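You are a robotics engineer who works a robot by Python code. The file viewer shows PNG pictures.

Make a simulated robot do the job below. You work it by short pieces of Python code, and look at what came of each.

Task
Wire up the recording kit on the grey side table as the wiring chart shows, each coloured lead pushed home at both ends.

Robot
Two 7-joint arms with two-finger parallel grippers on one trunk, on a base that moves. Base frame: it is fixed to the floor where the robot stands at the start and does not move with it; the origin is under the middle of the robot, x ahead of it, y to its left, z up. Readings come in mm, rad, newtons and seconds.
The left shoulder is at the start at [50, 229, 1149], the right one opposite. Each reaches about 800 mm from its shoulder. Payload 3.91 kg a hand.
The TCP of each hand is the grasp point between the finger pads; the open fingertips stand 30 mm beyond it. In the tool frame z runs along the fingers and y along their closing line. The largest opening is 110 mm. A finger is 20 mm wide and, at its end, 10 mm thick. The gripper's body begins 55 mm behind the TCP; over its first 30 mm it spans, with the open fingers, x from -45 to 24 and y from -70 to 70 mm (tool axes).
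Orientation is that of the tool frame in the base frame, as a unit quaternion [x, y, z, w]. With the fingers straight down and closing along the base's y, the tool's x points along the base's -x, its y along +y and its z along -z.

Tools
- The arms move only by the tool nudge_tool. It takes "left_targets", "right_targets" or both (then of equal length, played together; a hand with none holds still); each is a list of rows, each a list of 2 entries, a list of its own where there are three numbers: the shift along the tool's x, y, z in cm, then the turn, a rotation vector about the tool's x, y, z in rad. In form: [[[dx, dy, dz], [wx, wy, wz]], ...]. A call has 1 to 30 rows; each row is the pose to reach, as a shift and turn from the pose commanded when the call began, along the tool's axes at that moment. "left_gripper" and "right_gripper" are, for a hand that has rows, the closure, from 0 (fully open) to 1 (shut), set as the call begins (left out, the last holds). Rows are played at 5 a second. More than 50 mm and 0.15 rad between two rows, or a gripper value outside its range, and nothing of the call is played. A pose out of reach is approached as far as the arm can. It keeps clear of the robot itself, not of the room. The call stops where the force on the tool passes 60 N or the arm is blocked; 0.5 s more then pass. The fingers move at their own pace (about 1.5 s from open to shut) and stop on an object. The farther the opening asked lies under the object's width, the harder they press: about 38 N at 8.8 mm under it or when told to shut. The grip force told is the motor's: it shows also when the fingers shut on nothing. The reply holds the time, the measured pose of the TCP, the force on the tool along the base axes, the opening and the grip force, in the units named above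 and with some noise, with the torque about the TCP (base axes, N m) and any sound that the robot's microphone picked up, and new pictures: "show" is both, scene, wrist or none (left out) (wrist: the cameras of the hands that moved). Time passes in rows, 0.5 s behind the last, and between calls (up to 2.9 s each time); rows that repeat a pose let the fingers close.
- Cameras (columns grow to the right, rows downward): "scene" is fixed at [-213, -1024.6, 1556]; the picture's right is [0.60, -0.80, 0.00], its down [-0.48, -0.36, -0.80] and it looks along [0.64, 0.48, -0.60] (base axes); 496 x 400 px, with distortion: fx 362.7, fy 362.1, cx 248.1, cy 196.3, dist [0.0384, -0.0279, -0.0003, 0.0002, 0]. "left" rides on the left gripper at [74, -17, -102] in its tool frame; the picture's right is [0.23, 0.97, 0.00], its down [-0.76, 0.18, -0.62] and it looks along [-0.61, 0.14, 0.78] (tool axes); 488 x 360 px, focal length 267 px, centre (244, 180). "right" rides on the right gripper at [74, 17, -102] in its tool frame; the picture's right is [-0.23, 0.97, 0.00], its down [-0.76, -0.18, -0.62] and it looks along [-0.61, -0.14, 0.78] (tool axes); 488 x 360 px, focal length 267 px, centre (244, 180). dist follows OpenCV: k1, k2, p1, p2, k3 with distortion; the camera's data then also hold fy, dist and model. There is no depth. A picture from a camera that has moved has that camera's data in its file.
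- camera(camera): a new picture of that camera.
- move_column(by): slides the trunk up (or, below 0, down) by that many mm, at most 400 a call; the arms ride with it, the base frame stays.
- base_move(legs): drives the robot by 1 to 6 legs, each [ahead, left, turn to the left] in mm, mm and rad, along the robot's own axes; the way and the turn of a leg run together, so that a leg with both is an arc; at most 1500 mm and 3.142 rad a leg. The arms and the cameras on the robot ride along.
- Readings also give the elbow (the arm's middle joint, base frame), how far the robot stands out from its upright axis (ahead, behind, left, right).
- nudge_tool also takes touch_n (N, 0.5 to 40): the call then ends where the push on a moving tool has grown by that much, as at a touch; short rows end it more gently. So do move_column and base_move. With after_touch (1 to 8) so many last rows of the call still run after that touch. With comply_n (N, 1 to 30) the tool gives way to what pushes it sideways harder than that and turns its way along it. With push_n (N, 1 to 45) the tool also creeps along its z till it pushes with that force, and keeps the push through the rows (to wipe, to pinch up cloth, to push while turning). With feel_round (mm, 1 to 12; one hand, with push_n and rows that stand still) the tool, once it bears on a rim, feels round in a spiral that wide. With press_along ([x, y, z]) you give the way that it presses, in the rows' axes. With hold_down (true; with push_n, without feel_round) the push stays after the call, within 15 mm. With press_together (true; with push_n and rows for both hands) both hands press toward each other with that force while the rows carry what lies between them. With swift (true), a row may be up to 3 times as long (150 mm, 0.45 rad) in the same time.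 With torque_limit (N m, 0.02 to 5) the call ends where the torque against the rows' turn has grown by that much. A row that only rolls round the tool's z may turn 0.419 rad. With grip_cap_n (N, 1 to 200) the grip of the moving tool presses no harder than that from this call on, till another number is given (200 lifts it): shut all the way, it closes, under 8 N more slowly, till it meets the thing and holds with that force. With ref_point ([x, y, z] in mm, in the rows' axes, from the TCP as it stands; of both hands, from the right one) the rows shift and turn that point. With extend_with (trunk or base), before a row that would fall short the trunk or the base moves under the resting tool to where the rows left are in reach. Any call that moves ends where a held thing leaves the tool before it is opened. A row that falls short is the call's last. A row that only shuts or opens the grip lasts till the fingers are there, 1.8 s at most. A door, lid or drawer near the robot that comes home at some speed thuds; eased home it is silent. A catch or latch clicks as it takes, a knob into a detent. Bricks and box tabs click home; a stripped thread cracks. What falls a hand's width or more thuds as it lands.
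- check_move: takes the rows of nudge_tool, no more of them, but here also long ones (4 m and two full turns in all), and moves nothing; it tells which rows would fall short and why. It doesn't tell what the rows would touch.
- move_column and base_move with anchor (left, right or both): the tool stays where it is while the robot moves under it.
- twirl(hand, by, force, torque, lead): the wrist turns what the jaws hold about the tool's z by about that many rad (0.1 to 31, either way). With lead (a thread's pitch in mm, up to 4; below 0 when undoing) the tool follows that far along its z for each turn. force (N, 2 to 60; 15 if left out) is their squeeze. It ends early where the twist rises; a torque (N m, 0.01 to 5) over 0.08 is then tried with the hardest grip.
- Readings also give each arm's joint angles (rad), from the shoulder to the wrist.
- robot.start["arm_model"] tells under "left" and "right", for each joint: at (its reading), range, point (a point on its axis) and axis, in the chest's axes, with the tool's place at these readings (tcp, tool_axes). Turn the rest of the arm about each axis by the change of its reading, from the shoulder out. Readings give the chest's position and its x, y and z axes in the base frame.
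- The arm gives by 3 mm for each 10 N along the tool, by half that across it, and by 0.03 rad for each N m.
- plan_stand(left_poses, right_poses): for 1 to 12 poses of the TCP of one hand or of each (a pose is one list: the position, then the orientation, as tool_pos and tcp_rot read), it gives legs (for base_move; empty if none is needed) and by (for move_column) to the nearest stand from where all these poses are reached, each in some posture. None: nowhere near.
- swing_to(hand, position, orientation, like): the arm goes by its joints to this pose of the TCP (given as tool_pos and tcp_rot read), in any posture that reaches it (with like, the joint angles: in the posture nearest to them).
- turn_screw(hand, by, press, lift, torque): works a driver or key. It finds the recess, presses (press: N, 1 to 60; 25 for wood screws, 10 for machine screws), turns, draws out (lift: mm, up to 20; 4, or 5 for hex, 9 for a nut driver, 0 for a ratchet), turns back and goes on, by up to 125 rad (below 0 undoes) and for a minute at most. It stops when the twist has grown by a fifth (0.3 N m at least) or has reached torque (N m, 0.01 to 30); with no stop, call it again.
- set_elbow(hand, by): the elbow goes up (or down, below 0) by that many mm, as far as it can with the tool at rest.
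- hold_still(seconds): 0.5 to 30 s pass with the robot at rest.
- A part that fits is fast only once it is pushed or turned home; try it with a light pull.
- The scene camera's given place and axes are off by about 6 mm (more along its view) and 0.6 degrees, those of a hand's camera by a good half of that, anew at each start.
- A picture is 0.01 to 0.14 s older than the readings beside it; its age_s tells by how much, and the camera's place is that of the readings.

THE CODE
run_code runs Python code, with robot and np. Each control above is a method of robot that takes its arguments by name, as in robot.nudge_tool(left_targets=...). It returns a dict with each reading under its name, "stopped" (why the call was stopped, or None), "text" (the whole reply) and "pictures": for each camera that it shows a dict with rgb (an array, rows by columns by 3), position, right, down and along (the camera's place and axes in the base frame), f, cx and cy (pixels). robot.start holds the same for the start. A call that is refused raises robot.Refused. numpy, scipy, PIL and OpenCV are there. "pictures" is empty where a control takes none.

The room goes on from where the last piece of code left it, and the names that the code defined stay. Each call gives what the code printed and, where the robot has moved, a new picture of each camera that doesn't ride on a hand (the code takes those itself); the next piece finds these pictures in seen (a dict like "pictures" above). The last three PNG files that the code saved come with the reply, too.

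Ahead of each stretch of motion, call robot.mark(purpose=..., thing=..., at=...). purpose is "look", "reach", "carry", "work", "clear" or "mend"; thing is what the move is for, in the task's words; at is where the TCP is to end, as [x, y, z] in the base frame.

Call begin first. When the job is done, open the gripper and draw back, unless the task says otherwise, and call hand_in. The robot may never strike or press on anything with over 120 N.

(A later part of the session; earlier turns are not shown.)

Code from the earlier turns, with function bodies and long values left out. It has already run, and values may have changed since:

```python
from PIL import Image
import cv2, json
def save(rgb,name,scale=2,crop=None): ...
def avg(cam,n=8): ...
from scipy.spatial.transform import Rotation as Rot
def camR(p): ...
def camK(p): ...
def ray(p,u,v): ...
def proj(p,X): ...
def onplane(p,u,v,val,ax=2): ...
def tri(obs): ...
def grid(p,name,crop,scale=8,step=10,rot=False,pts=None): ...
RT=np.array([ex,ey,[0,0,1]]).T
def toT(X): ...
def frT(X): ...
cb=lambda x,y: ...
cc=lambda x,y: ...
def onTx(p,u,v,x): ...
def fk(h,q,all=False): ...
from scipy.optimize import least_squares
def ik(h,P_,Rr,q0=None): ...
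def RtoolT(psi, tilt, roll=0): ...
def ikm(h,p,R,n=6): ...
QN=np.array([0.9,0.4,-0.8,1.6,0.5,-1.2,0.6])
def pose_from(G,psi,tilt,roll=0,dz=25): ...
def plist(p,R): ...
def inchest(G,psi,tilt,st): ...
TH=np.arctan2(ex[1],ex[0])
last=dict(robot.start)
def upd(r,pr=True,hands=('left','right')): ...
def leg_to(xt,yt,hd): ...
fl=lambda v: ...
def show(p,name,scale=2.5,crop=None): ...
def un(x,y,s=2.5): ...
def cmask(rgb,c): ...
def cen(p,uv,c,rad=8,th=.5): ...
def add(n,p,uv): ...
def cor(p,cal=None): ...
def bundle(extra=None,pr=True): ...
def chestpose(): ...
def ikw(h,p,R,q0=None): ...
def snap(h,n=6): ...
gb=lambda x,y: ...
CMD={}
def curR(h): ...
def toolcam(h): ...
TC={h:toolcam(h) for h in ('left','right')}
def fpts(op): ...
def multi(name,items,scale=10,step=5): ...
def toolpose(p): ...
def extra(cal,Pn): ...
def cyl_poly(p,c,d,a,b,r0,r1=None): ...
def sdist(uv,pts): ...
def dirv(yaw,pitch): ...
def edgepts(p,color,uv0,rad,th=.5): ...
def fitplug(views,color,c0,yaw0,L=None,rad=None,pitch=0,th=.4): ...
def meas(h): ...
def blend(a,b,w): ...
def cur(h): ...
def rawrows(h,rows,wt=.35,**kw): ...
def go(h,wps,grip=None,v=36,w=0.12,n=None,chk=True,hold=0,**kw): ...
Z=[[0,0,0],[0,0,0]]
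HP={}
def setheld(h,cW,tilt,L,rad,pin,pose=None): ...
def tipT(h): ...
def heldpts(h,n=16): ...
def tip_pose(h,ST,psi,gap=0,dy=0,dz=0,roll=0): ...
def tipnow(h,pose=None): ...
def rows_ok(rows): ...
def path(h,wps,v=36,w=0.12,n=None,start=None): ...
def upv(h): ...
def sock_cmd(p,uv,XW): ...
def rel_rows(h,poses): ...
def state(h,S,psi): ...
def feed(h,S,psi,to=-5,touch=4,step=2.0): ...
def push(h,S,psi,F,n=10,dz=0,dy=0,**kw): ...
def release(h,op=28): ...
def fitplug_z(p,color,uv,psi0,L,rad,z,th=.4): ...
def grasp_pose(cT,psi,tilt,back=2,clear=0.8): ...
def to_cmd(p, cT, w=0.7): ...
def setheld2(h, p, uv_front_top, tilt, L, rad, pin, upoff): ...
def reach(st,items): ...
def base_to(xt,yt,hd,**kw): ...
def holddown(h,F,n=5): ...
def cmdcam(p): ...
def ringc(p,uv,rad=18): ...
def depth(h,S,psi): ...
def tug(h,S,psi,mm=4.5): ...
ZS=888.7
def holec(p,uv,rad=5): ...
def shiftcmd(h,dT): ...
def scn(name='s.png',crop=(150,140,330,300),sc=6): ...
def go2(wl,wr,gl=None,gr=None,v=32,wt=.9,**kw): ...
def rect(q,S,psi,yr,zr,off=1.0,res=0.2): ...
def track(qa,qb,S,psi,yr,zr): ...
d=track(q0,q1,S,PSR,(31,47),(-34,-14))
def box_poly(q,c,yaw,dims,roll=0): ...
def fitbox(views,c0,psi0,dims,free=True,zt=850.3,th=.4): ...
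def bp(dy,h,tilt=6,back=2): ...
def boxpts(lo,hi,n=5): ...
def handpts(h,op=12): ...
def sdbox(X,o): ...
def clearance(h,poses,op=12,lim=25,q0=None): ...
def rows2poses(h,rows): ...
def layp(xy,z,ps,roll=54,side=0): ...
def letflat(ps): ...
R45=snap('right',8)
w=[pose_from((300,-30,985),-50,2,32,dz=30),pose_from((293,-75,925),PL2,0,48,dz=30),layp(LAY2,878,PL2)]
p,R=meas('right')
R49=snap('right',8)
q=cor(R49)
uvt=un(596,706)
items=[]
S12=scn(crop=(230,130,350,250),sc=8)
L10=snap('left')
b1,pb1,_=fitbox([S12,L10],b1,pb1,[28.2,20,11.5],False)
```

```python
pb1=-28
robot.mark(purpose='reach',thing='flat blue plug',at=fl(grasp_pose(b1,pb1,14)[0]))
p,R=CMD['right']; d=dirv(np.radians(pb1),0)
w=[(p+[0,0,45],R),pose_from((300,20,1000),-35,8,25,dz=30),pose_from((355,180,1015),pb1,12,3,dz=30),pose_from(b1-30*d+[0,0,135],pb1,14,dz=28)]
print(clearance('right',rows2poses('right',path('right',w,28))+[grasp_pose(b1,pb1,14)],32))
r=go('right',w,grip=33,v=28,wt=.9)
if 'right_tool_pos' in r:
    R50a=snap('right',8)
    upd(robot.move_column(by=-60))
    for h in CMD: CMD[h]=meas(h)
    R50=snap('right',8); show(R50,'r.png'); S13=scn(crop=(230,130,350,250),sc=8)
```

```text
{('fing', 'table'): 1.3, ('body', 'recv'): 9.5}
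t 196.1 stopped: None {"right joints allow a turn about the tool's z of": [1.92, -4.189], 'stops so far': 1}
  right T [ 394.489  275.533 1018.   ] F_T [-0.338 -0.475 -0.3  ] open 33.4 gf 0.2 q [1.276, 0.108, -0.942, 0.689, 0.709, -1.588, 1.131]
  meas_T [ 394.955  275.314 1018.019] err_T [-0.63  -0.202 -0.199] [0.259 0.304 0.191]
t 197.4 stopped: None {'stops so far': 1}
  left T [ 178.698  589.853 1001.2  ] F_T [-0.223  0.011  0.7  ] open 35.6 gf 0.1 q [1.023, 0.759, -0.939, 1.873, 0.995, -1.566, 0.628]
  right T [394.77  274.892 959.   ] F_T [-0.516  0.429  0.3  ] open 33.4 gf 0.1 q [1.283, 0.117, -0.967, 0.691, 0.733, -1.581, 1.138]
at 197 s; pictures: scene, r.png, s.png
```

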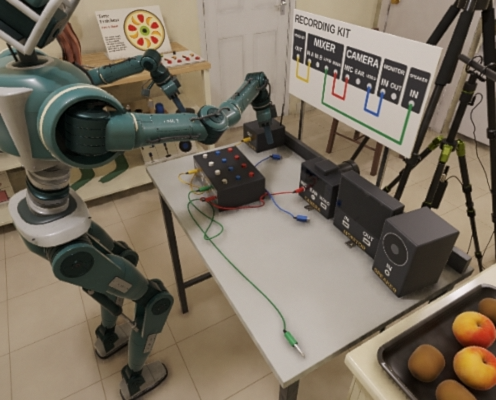

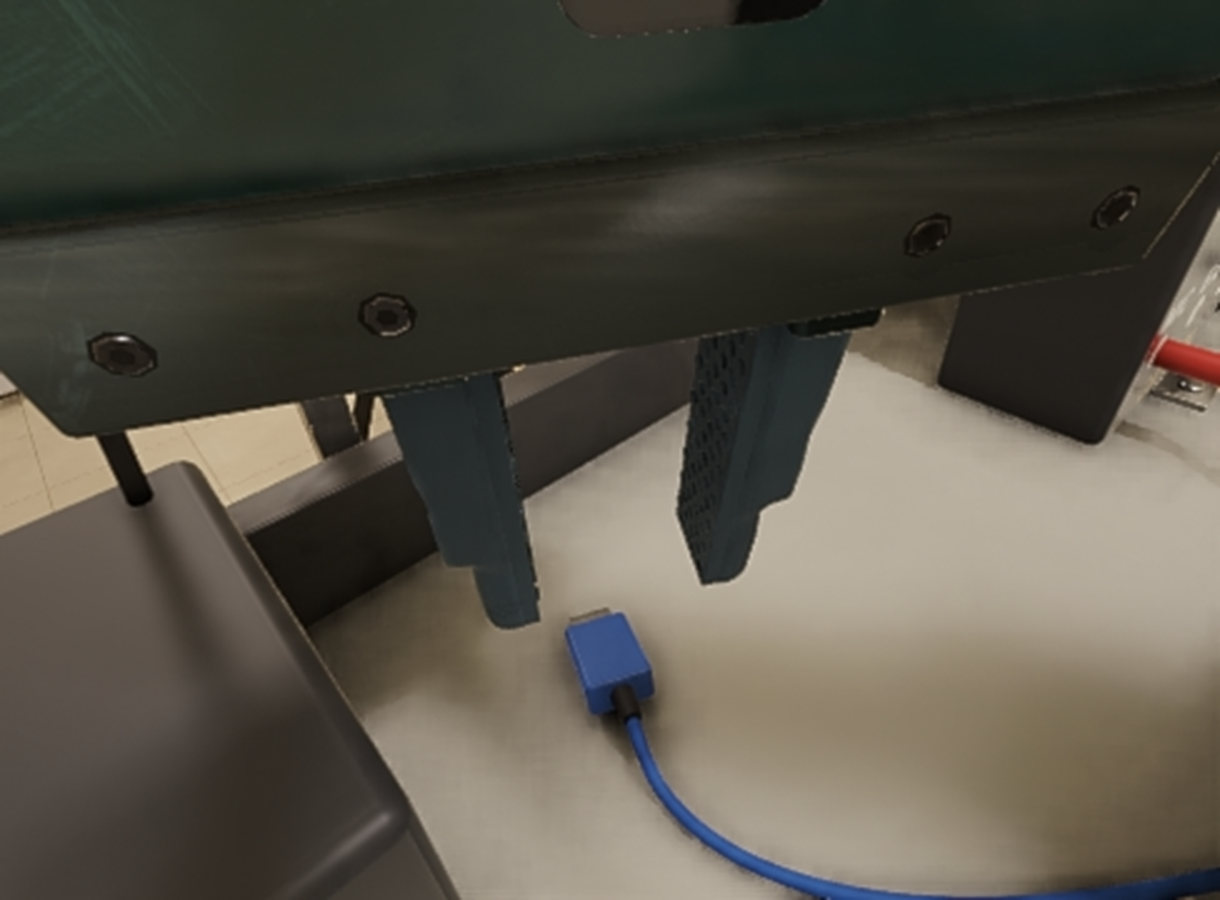

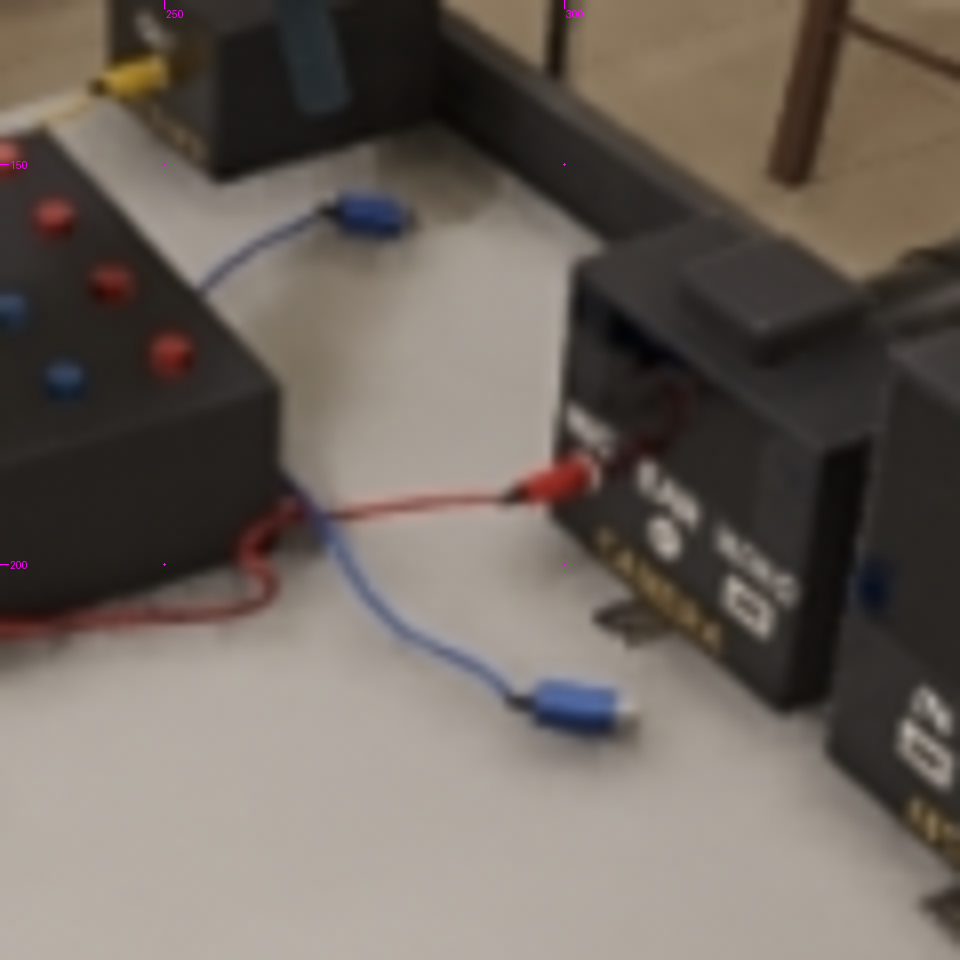

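```python
def edgepts(p,color,uv0,rad,th=.5):
    m=cmask(p['rgb'],color); u0,v0=max(0,int(uv0[0])-rad),max(0,int(uv0[1])-rad); sub=m[v0:v0+2*rad,u0:u0+2*rad]
    z=cv2.resize(sub,None,fx=6,fy=6,interpolation=cv2.INTER_CUBIC)
    lv=np.percentile(z[z>0.5*z.max()],30); bg=np.percentile(z,20); b=(z>bg+(lv-bg)*th).astype(np.uint8)
    cs,_=cv2.findContours(b,cv2.RETR_EXTERNAL,cv2.CHAIN_APPROX_NONE)
    c=max(cs,key=lambda c:cv2.pointPolygonTest(c,((uv0[0]-u0)*6,(uv0[1]-v0)*6),True))[::3,0]
    return (c+.5)/6-.5+[u0,v0]
SG=np.array([[a,b,c_] for a in(-1,1) for b in(-1,1) for c_ in(-1,1)],float)
DIRS=np.array([[1,0,0],[0,1,0],[0,0,1],[.707,.707,0],[0,.707,.707],[.707,0,.707],[.577,.577,.577]])
def rbox(dims,rr=1.5): return np.concatenate([s*(np.array(dims)/2-rr+DIRS*rr) for s in SG])
def fit6(views,c0,psi0,dims,pitch0=8,free=.3):
    E=[(cor(p),edgepts(p,'blue',proj(cor(p),frT(c0)),35,.5)) for p in views]; n=len(E)
    x=np.r_[frT(c0),TH+np.radians(psi0),np.radians(pitch0),0,dims,np.zeros(2*n)]
    Rb=lambda x:Rot.from_euler('ZYX',x[3:6]).as_matrix()
    poly=lambda x,i:proj(E[i][0],x[:3]+rbox(x[6:9])@Rb(x).T)+x[9+2*i:11+2*i]
    for it in range(5):
        EE=[e[(sdist(cyl_poly(q,x[:3],Rb(x)[:,0],-x[6]/2-14,-x[6]/2,3.5,4)+x[9+2*i:11+2*i],e)>1.5)&(np.abs(sdist(poly(x,i),e))<(10 if it<2 else 1.5))] for i,(q,e) in enumerate(E)]
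        s=least_squares(lambda x:np.concatenate([sdist(poly(x,i),e) for i,e in enumerate(EE)]+[(x[6:9]-dims)*free,x[9:]*.5]),x,loss='soft_l1',f_scale=.3); x=s.x
    print('c',toT(x[:3]),'yaw,pitch,roll',np.degrees(x[3:6]-[TH,0,0]),x[6:9],x[9:].round(1),'rms',np.sqrt(np.mean(s.fun**2)).round(2),'low',(x[:3]+rbox(x[6:9])@Rb(x).T)[:,2].min().round(1))
    return x,[proj(E[i][0],x[:3]+(SG*x[6:9]/2)@Rb(x).T)+x[9+2*i:11+2*i] for i in range(n)]
c0=toT(onplane(cor(R50),*un(609,661),858))
x,pl=fit6([R50,R50a,L10,S13],c0,-22,np.array([28.5,20.5,12]))
cr=lambda a,r=28:(max(0,int(a.mean(0)[0])-r),max(0,int(a.mean(0)[1])-r),int(a.mean(0)[0])+r,int(a.mean(0)[1])+r)
multi('a.png',[(p,cr(a),a) for p,a in zip([R50,R50a,L10],pl)],9,100)
x2,pl2=fit6([R45],np.array([412,236,856.]),-33,np.array([28.5,20.5,12]),0,free=3)
q=cor(R45); Rb=Rot.from_euler('ZYX',x2[3:6]).as_matrix()
grid(R45,'b.png',(205,55,275,160),10,100,pts=np.r_[pl2[0],proj(q,x2[:3]+np.array([[14.2+L_,s*7,2.25] for L_ in (8,10) for s in(-1,1)])@Rb.T)+x2[9:11]])
```

```text
c [423.31  258.873 858.804] yaw,pitch,roll [-22.673  10.957   0.428] [28.187 19.751 11.872] [-0.8 -0.1 -0.3  1.2  0.1 -0.1  0.   0.2] rms 0.23 low 850.5
c [409.225 238.746 856.801] yaw,pitch,roll [-45.758  -1.194   0.03 ] [28.52  20.522 10.804] [-0.2  0.1] rms 0.31 low 851.1
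at 197 s; pictures: a.png, b.png
```

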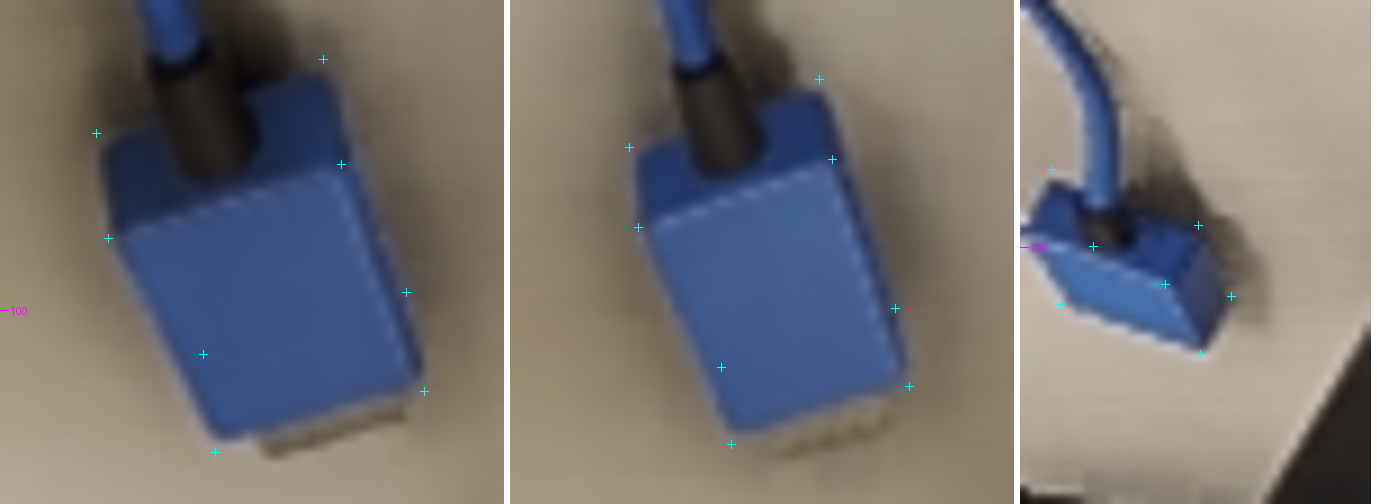

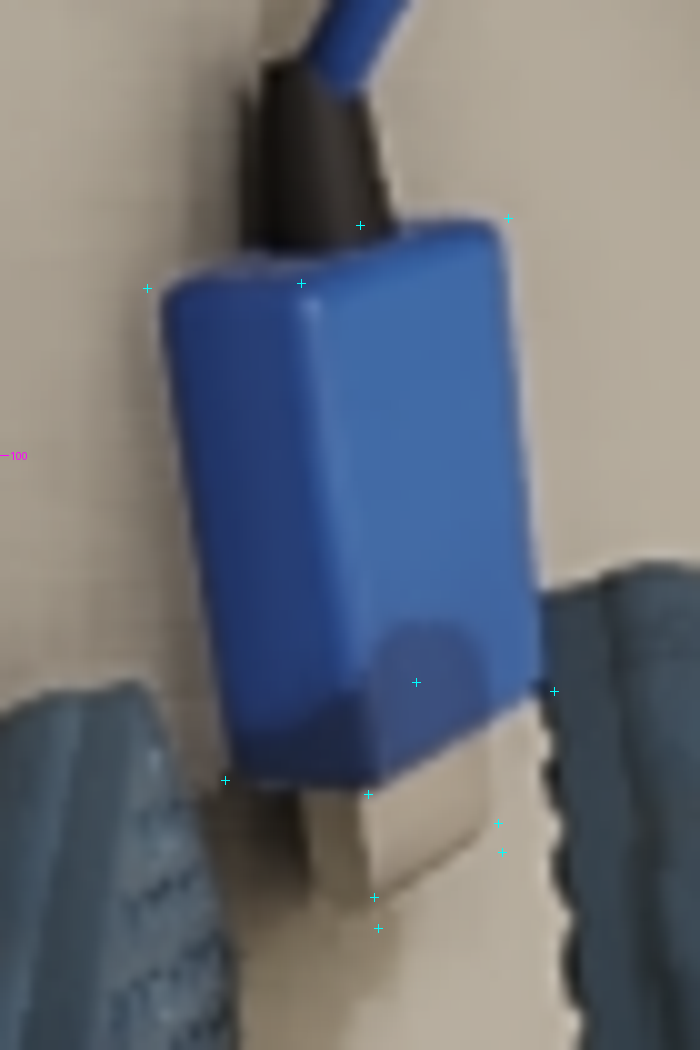

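```python
XB=x.copy(); b1=toT(x[:3]); pb1=-22.7; b1c=to_cmd(R50,b1,1); print(b1c)
tg=grasp_pose(b1c,pb1,13,back=4,clear=1.2); w=[(tg[0]+RT@[-7,3,28],tg[1]),tg]
print(clearance('right',rows2poses('right',path('right',w,16)),33))
r=go('right',w,v=16,touch_n=4,wt=.6)
R51=snap('right',8); show(R51,'r.png')
```

```text
[422.952 259.674 858.804]
{('fing', 'recv'): 24.5, ('body', 'recv'): 10.5, ('fing', 'table'): 1.7}
t 201.2 stopped: stopped in row 7 (right hand): the force on the tool changed by as much as was asked; the commanded pose now lies on the row's line, as far along as the tool got {"right joints allow a turn about the tool's z of": [2.094, -3.84], 'stops so far': 1, 'stopped in row 7 (right hand)': "the force on the tool changed by as much as was asked; the commanded pose now lies on the row's line, as far along as the tool got"}
  right T [411.695 265.167 886.7  ] F_T [ 0.619 -0.166  0.3  ] open 33.4 gf 0.0 q [1.272, -0.005, -0.96, 0.309, 0.724, -1.312, 0.904]
  meas_T [411.892 265.212 886.19 ] err_T [-2.115  1.795  2.709] [-0.063 -0.201 -0.029]
at 201 s; pictures: scene, r.png
```

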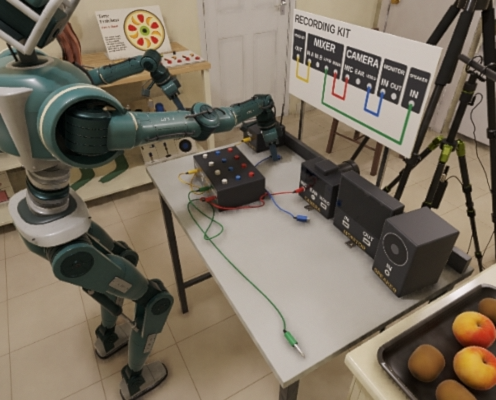

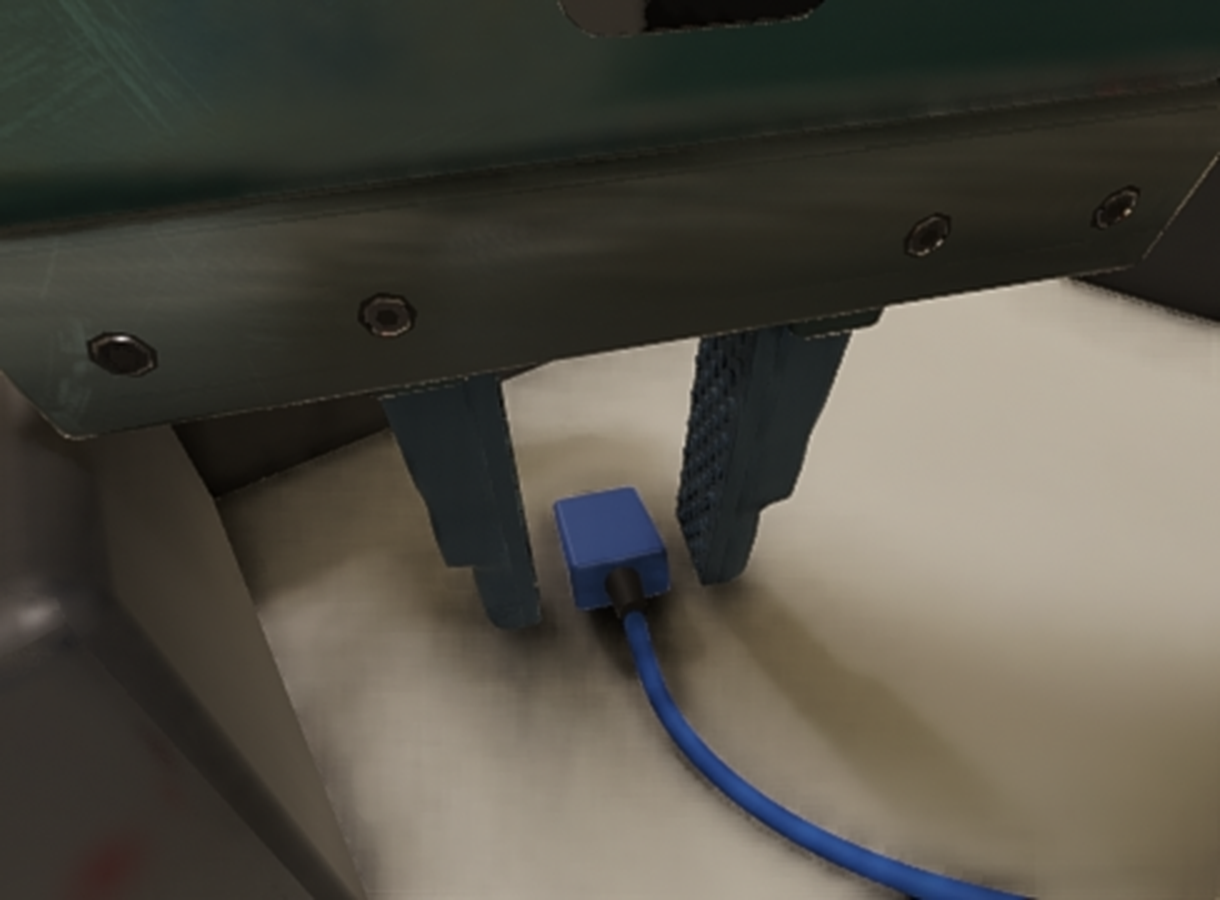

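```python
r=rawrows('right',[Z],right_gripper=1.0)
R52=snap('right',12)
def heldbox(h):
    H=HP[h]; u=upv(h); y=np.array([0,1.,0]); B=np.array([H['d'],y,u])
    return proj(cor(TC[h]),np.r_[H['c']+(SG*[14,10,6])@B,[tipT(h)],[H['c']-H['d']*24]])
def setheld3(h,c,tilt):
    t=np.radians(tilt); HP[h]=dict(c=np.array([c[0],0,c[2]]),d=np.array([-np.cos(t),0,np.sin(t)]),tilt=tilt,L=28,r=6,pin=9)
p,R=CMD['right']; c=R.T@(XB[:3]-p); print(c); setheld3('right',c,24)
multi('a.png',[(R51,(210,100,280,180),heldbox('right')),(R52,(210,100,280,180),heldbox('right'))],10,5)
```

```text
t 201.8 stopped: None {'left_mean force': [-0.34, -0.02, 0.02], 'right_mean force': [0.02, -0.36, 0.52], "right joints allow a turn about the tool's z of": [2.094, -3.84], 'stops so far': 1}
  right T [411.787 265.207 886.7  ] F_T [0.853 0.046 0.6  ] open 19.7 gf 38.7 q [1.271, -0.003, -0.96, 0.312, 0.724, -1.312, 0.906]
  meas_T [411.944 265.238 886.192] err_T [0.052 0.026 0.002] [ 0.003 -0.004  0.001]
[-6.365 -1.46  29.624]
at 202 s; pictures: scene, a.png
```

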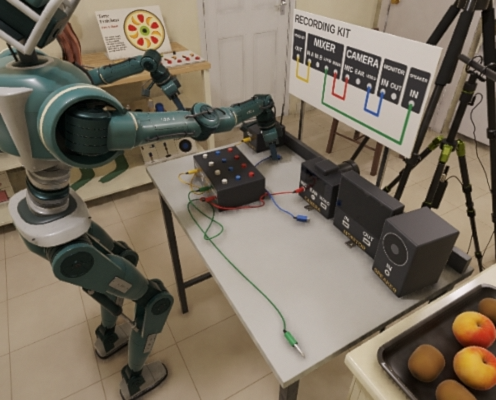

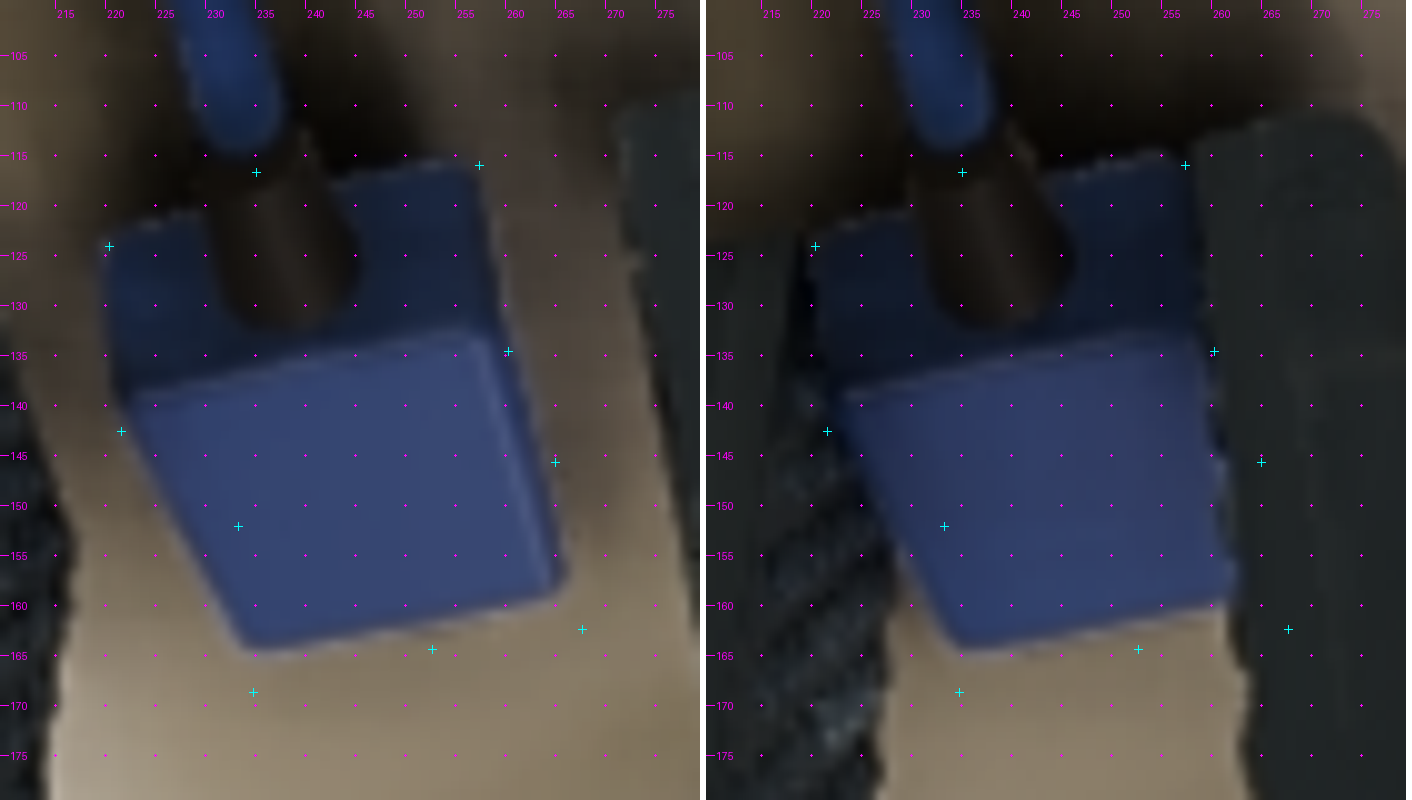

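```python
def fitheld(h,p,c0,tilt0,handtilt,upoff,wt_t=.5):
    q=cor(TC[h]); e=edgepts(p,'blue',proj(q,c0),40,.5); th=np.radians(handtilt); uw=np.array([-np.sin(th),0,-np.cos(th)])
    def B(x):
        t=np.radians(x[3]); return Rot.from_rotvec(uw*np.radians(x[4])).apply(np.array([[-np.cos(t),0,np.sin(t)],[0,1,0],[-np.sin(t),0,-np.cos(t)]]))
    poly=lambda x:proj(q,x[:3]+rbox([28.2,19.9,11.9])@B(x)); x=np.r_[c0,tilt0,0]
    for it in range(4):
        ee=e[(sdist(cyl_poly(q,x[:3],B(x)[0],-40,-14,4,4.5),e)>2)&(np.abs(sdist(poly(x),e))<(6 if it<2 else 1.5))]
        s=least_squares(lambda x:np.r_[sdist(poly(x),ee),(x[:3]@uw-upoff)*5,(x[3]-tilt0)*wt_t],x,loss='soft_l1',f_scale=.5); x=s.x
    print('held fit',x,'up',x[:3]@uw,'rms',np.sqrt(np.mean(s.fun**2))); return x
xh=fitheld('right',R51,HP['right']['c'],24,13,-28.5,0.01); xh=fitheld('right',R51,HP['right']['c'],24,13,-28.5)
setheld3('right',xh[:3],xh[3])
SM=np.array([364.5,-186.5,ZS]); PSC=0.4
robot.mark(purpose='carry',thing='blue lead plug to monitor IN',at=fl(tip_pose('right',SM,PSC,2)[0]))
p,R=CMD['right']
w=[(p+RT@[-5,-6,30],R),pose_from((385,190,985),-20,16,dz=28),pose_from((330,30,1060),-12,20,dz=28),pose_from((305,-130,1020),-3,23,dz=28)]
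print(clearance('right',rows2poses('right',path('right',w,24)),20))
r=go('right',w,v=24,wt=.9)
S14=scn(crop=(190,130,370,290),sc=6); R53=snap('right'); show(R53,'r.png',2)
```

```text
held fit [-5.064 -0.548 30.488 25.07  -0.001] up -28.567806986994924 rms 0.24196189244025454
held fit [-5.065 -0.549 30.498 25.016  0.005] up -28.57679415841516 rms 0.24371551183242882
{('body', 'recv'): 20.2, ('fing', 'table'): 12.1}
t 207.1 stopped: None {"right joints allow a turn about the tool's z of": [2.618, -3.316], 'stops so far': 1}
  right T [ 293.099 -128.201 1046.8  ] F_T [-0.464  0.561 -0.7  ] open 19.7 gf 38.0 q [0.77, 1.372, -0.559, 1.592, 1.272, -1.426, 0.391]
  meas_T [ 293.741 -128.556 1047.279] err_T [-0.334  0.871  1.505] [-0.275  0.197 -0.128]
at 207 s; pictures: scene, s.png, r.png
```

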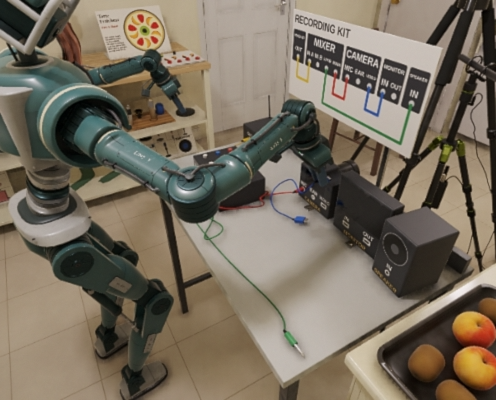

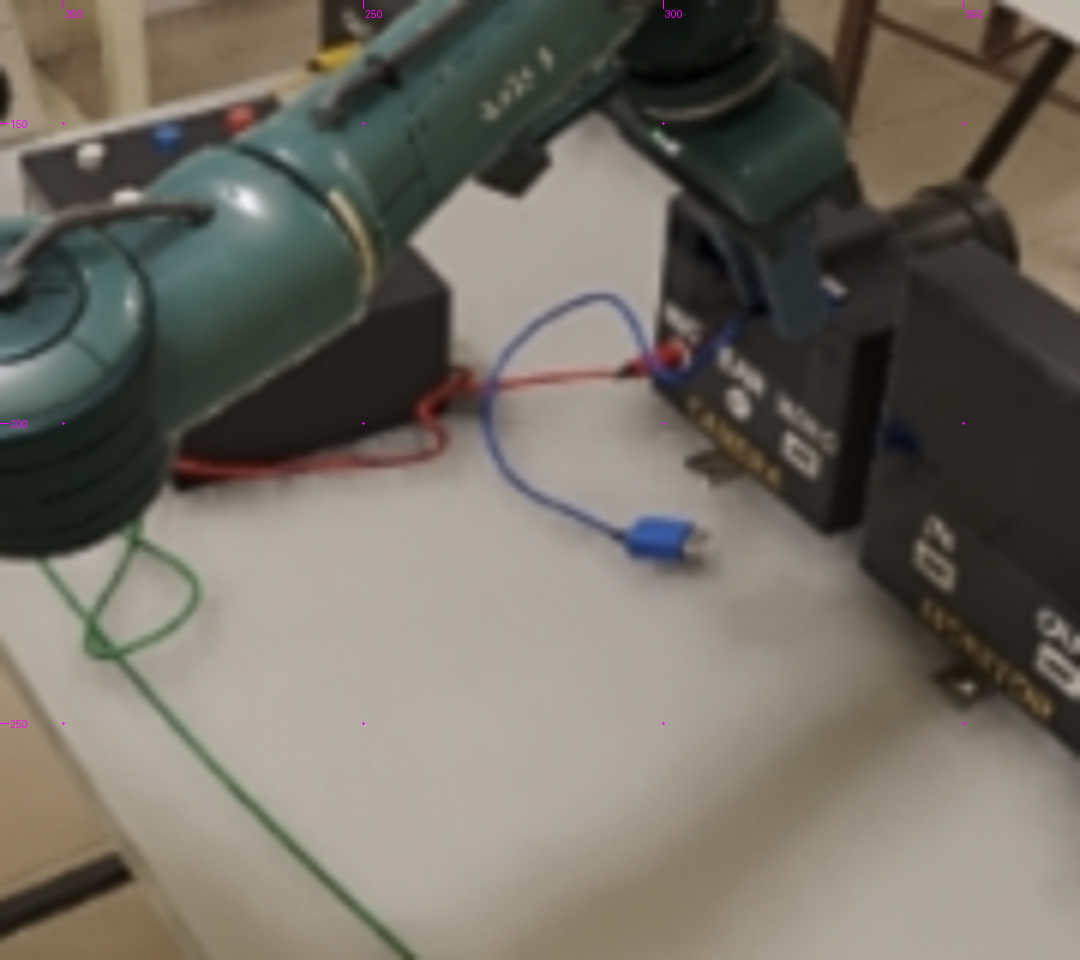

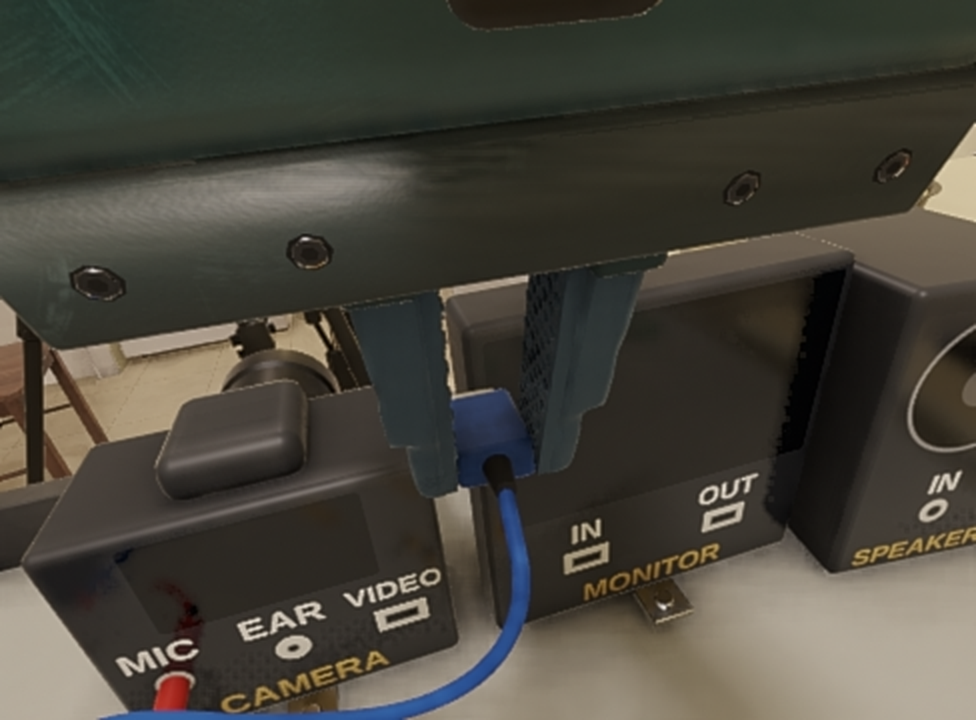

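```python
w=[tip_pose('right',SM,PSC,26,12,55),tip_pose('right',SM,PSC,17,3,0)]
print(clearance('right',rows2poses('right',path('right',w,20))+[tip_pose('right',SM,PSC,-9)],20))
r=go('right',w,v=20,wt=.8)
R54=snap('right',8); show(R54,'r.png'); S15=scn(crop=(190,130,370,290),sc=6); print(tipnow('right'))
grid(R54,'a.png',(205,100,290,205),10,5,pts=np.r_[heldbox('right'),[proj(cmdcam(R54),frT(SM))]])
```

```text
{('body', 'camera'): 24.4, ('body', 'mon'): 15.0, ('fing', 'mon'): 10.8}
t 209.6 stopped: None {"right joints allow a turn about the tool's z of": [2.793, -3.142], 'stops so far': 1}
  right T [ 305.786 -185.31   914.   ] F_T [-0.292  0.418  0.4  ] open 19.7 gf 38.0 q [0.52, 1.335, -0.637, 1.333, 1.337, -0.99, 0.136]
  meas_T [ 307.009 -185.78   914.436] err_T [ 0.015 -1.879  0.241] [ 0.071 -0.012 -0.174]
[ 347.501 -185.589  888.95 ]
at 210 s; pictures: scene, r.png, s.png, a.png
```

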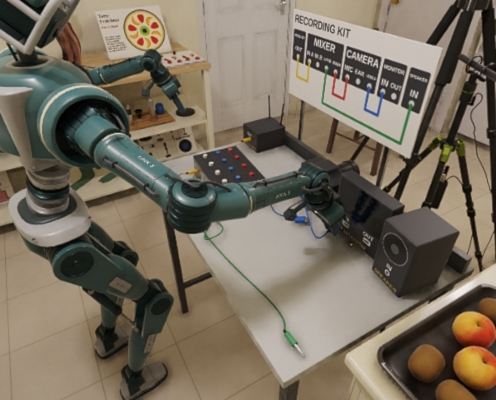

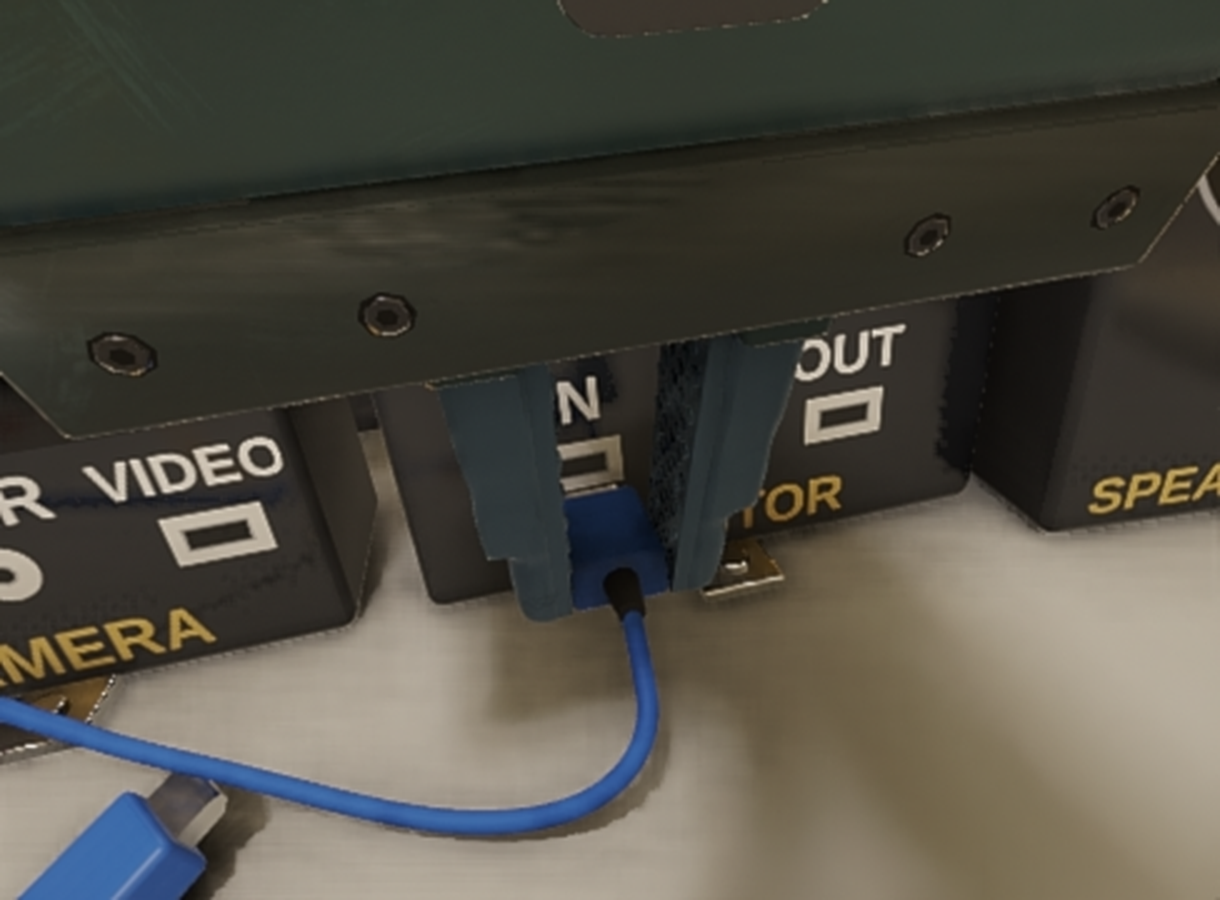

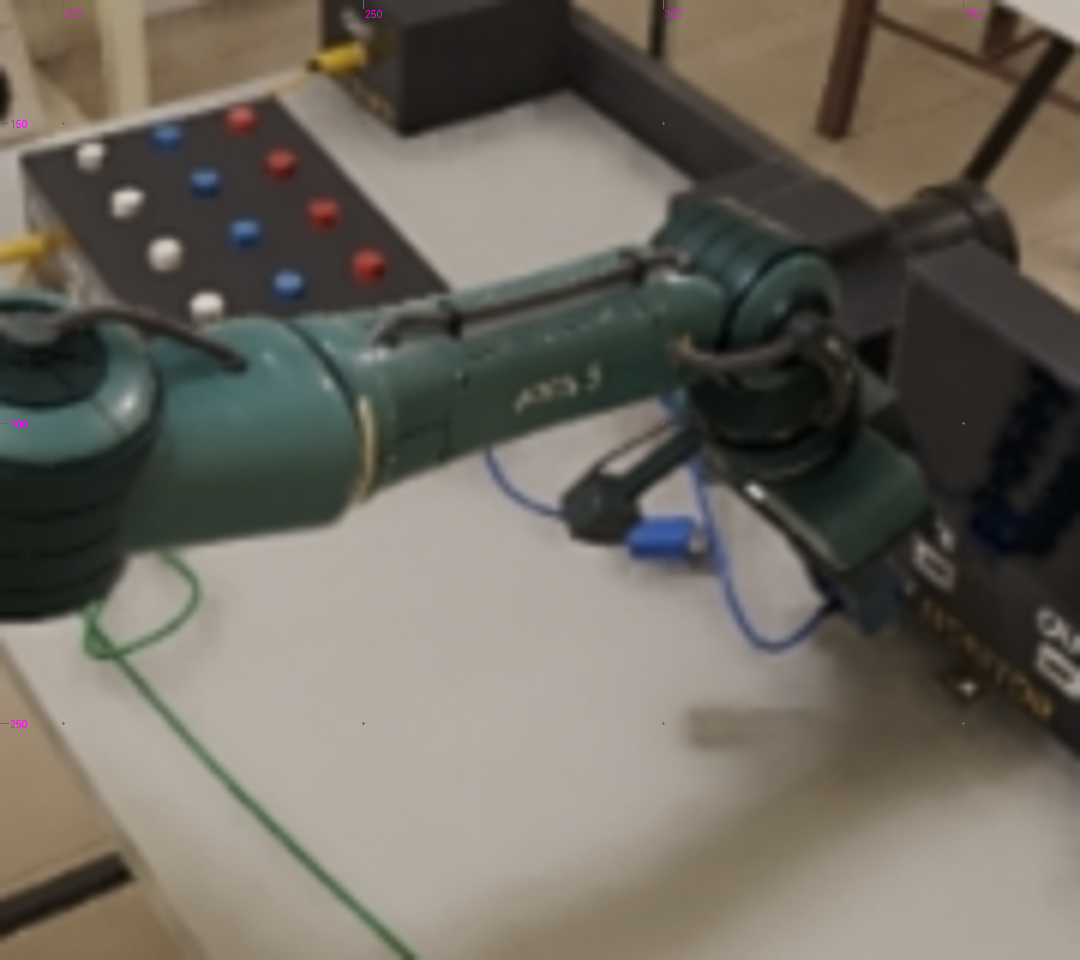

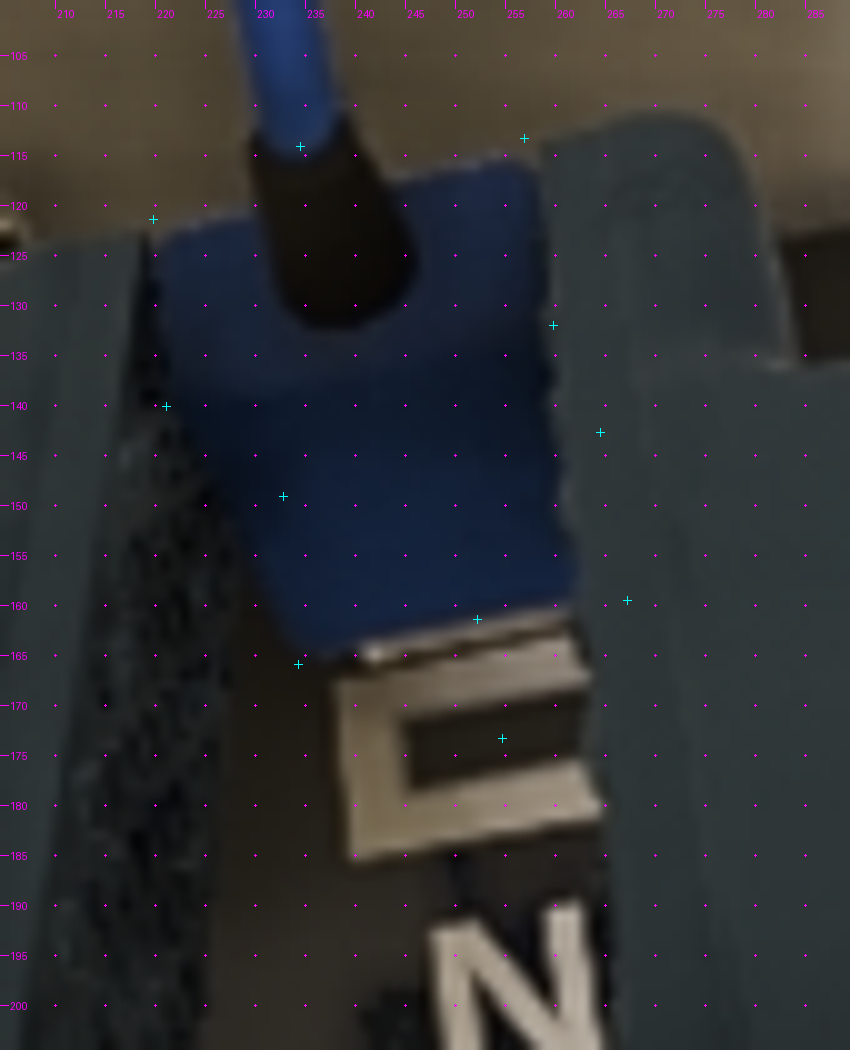

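```python
q0=cmdcam(R54); q=cor(TC['right']); u=upv('right')
print('tongue corner',proj(q,tipT('right')+u*2.25+[0,-7,0]))
def frame_centre(q,S,psi):
    A=rect(q,S,psi,(-16,16),(-9.5,9.5),off=0); m=A>(np.percentile(A,15)+np.percentile(A,85))/2
    cy=np.where(m.mean(0)>.3)[0]; cz=np.where(m.mean(1)>.3)[0]
    return np.array([16-(cy[0]+cy[-1])*.1,9.5-(cz[0]+cz[-1])*.1,(cy[-1]-cy[0]+1)*.2,(cz[-1]-cz[0]+1)*.2])
print('OUT',frame_centre(q0,SM+[.5,-80,0],PSC),'VID',frame_centre(q0,SM+[-.7,96,0],PSC))
e=toT(onplane(q0,238.6,176.6,ZS)); print('outer edge',e)
ims=[rect(q0,SM+[0,dy,0],PSC,(-20,20),(-14,14),off=0,res=.1) for dy in (96,0,-80)]
o=np.concatenate(ims,1); o=np.clip(o*1.4,0,255).astype(np.uint8); o[140,::4]=255; o[::4,200::400]=255; Image.fromarray(o).save('b.png')
```

```text
tongue corner [241.877 166.555]
OUT [ 1.5  0.2 24.4 14.4] VID [-1.  -0.2 24.2 14.4]
outer edge [ 364.817 -198.057  888.7  ]
at 210 s; pictures: b.png
```

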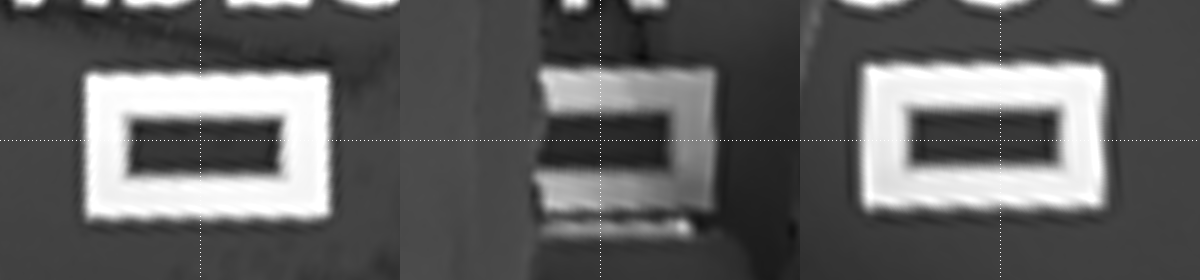

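```python
S=SM+[0,1.1,0]
robot.mark(purpose='work',thing='push blue plug home in monitor IN',at=fl(tip_pose('right',S,PSC,-9)[0]))
r=feed('right',S,PSC,2.5)
R55=snap('right',8); q1=cmdcam(R55); d1=track(q0,q1,S,PSC,(-95,-63),(-9,9)); d2=track(q0,q1,S,PSC,(80,110),(-9,9))
grid(R55,'a.png',(205,100,290,205),10,5,pts=np.r_[heldbox('right'),[proj(q1,frT(S))]])
```

```text
t 211.3 stopped: None {"right joints allow a turn about the tool's z of": [2.967, -2.967], 'stops so far': 1}
  right T [ 321.768 -185.404  914.2  ] F_T [ 0.12  -0.275 -0.4  ] open 19.7 gf 38.0 q [0.585, 1.271, -0.634, 1.255, 1.307, -1.033, 0.082]
  meas_T [ 322.029 -185.443  914.437] err_T [0.515 0.257 0.242] [0.02  0.094 0.235]
  tip rel socket [-2.026  0.429  0.176] F [ 0.118 -0.276 -0.4  ] M [0.003 0.045 0.   ]
face seems shifted by (y,z) [-1.2 -0.4] score 0.9891749
face seems shifted by (y,z) [-0.6  0. ] score 0.99069417
at 211 s; pictures: scene, a.png
```

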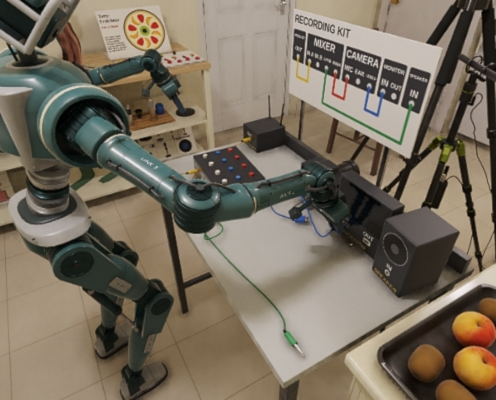

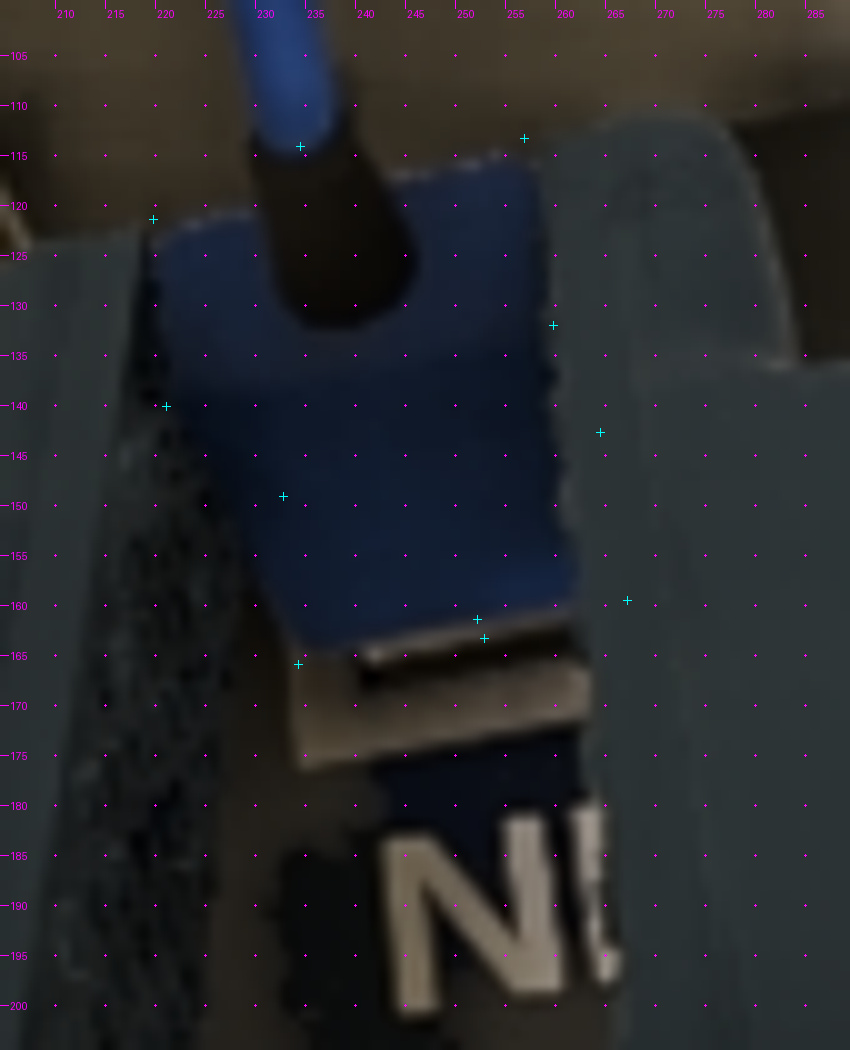

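```python
shiftcmd('right',[0.3,0.3,-0.2])
r=feed('right',S,PSC,-4.5,touch=5,step=1.5)
if depth('right',S,PSC)>2:
    r=push('right',S,PSC,18,9,dz=0.4)
R56=snap('right',8); grid(R56,'a.png',(205,100,290,205),10,5,pts=heldbox('right'))
```

```text
t 212.9 stopped: stopped in row 5 (right hand): the force on the tool changed by as much as was asked; the commanded pose now lies on the row's line, as far along as the tool got {"right joints allow a turn about the tool's z of": [2.967, -2.967], 'stops so far': 1, 'stopped in row 5 (right hand)': "the force on the tool changed by as much as was asked; the commanded pose now lies on the row's line, as far along as the tool got"}
  right T [ 325.679 -186.857  915.1  ] F_T [ 0.12  -0.275 -0.3  ] open 19.7 gf 38.0 q [0.606, 1.253, -0.634, 1.232, 1.295, -1.051, 0.073]
  meas_T [ 326.051 -186.339  915.332] err_T [-2.463 -0.687  1.137] [0.007 0.281 0.238]
  tip rel socket [ 1.906 -0.498  0.939] F [ 0.118 -0.276 -0.3  ] M [-0.024 -0.021  0.02 ]
at 213 s; pictures: scene, a.png
```

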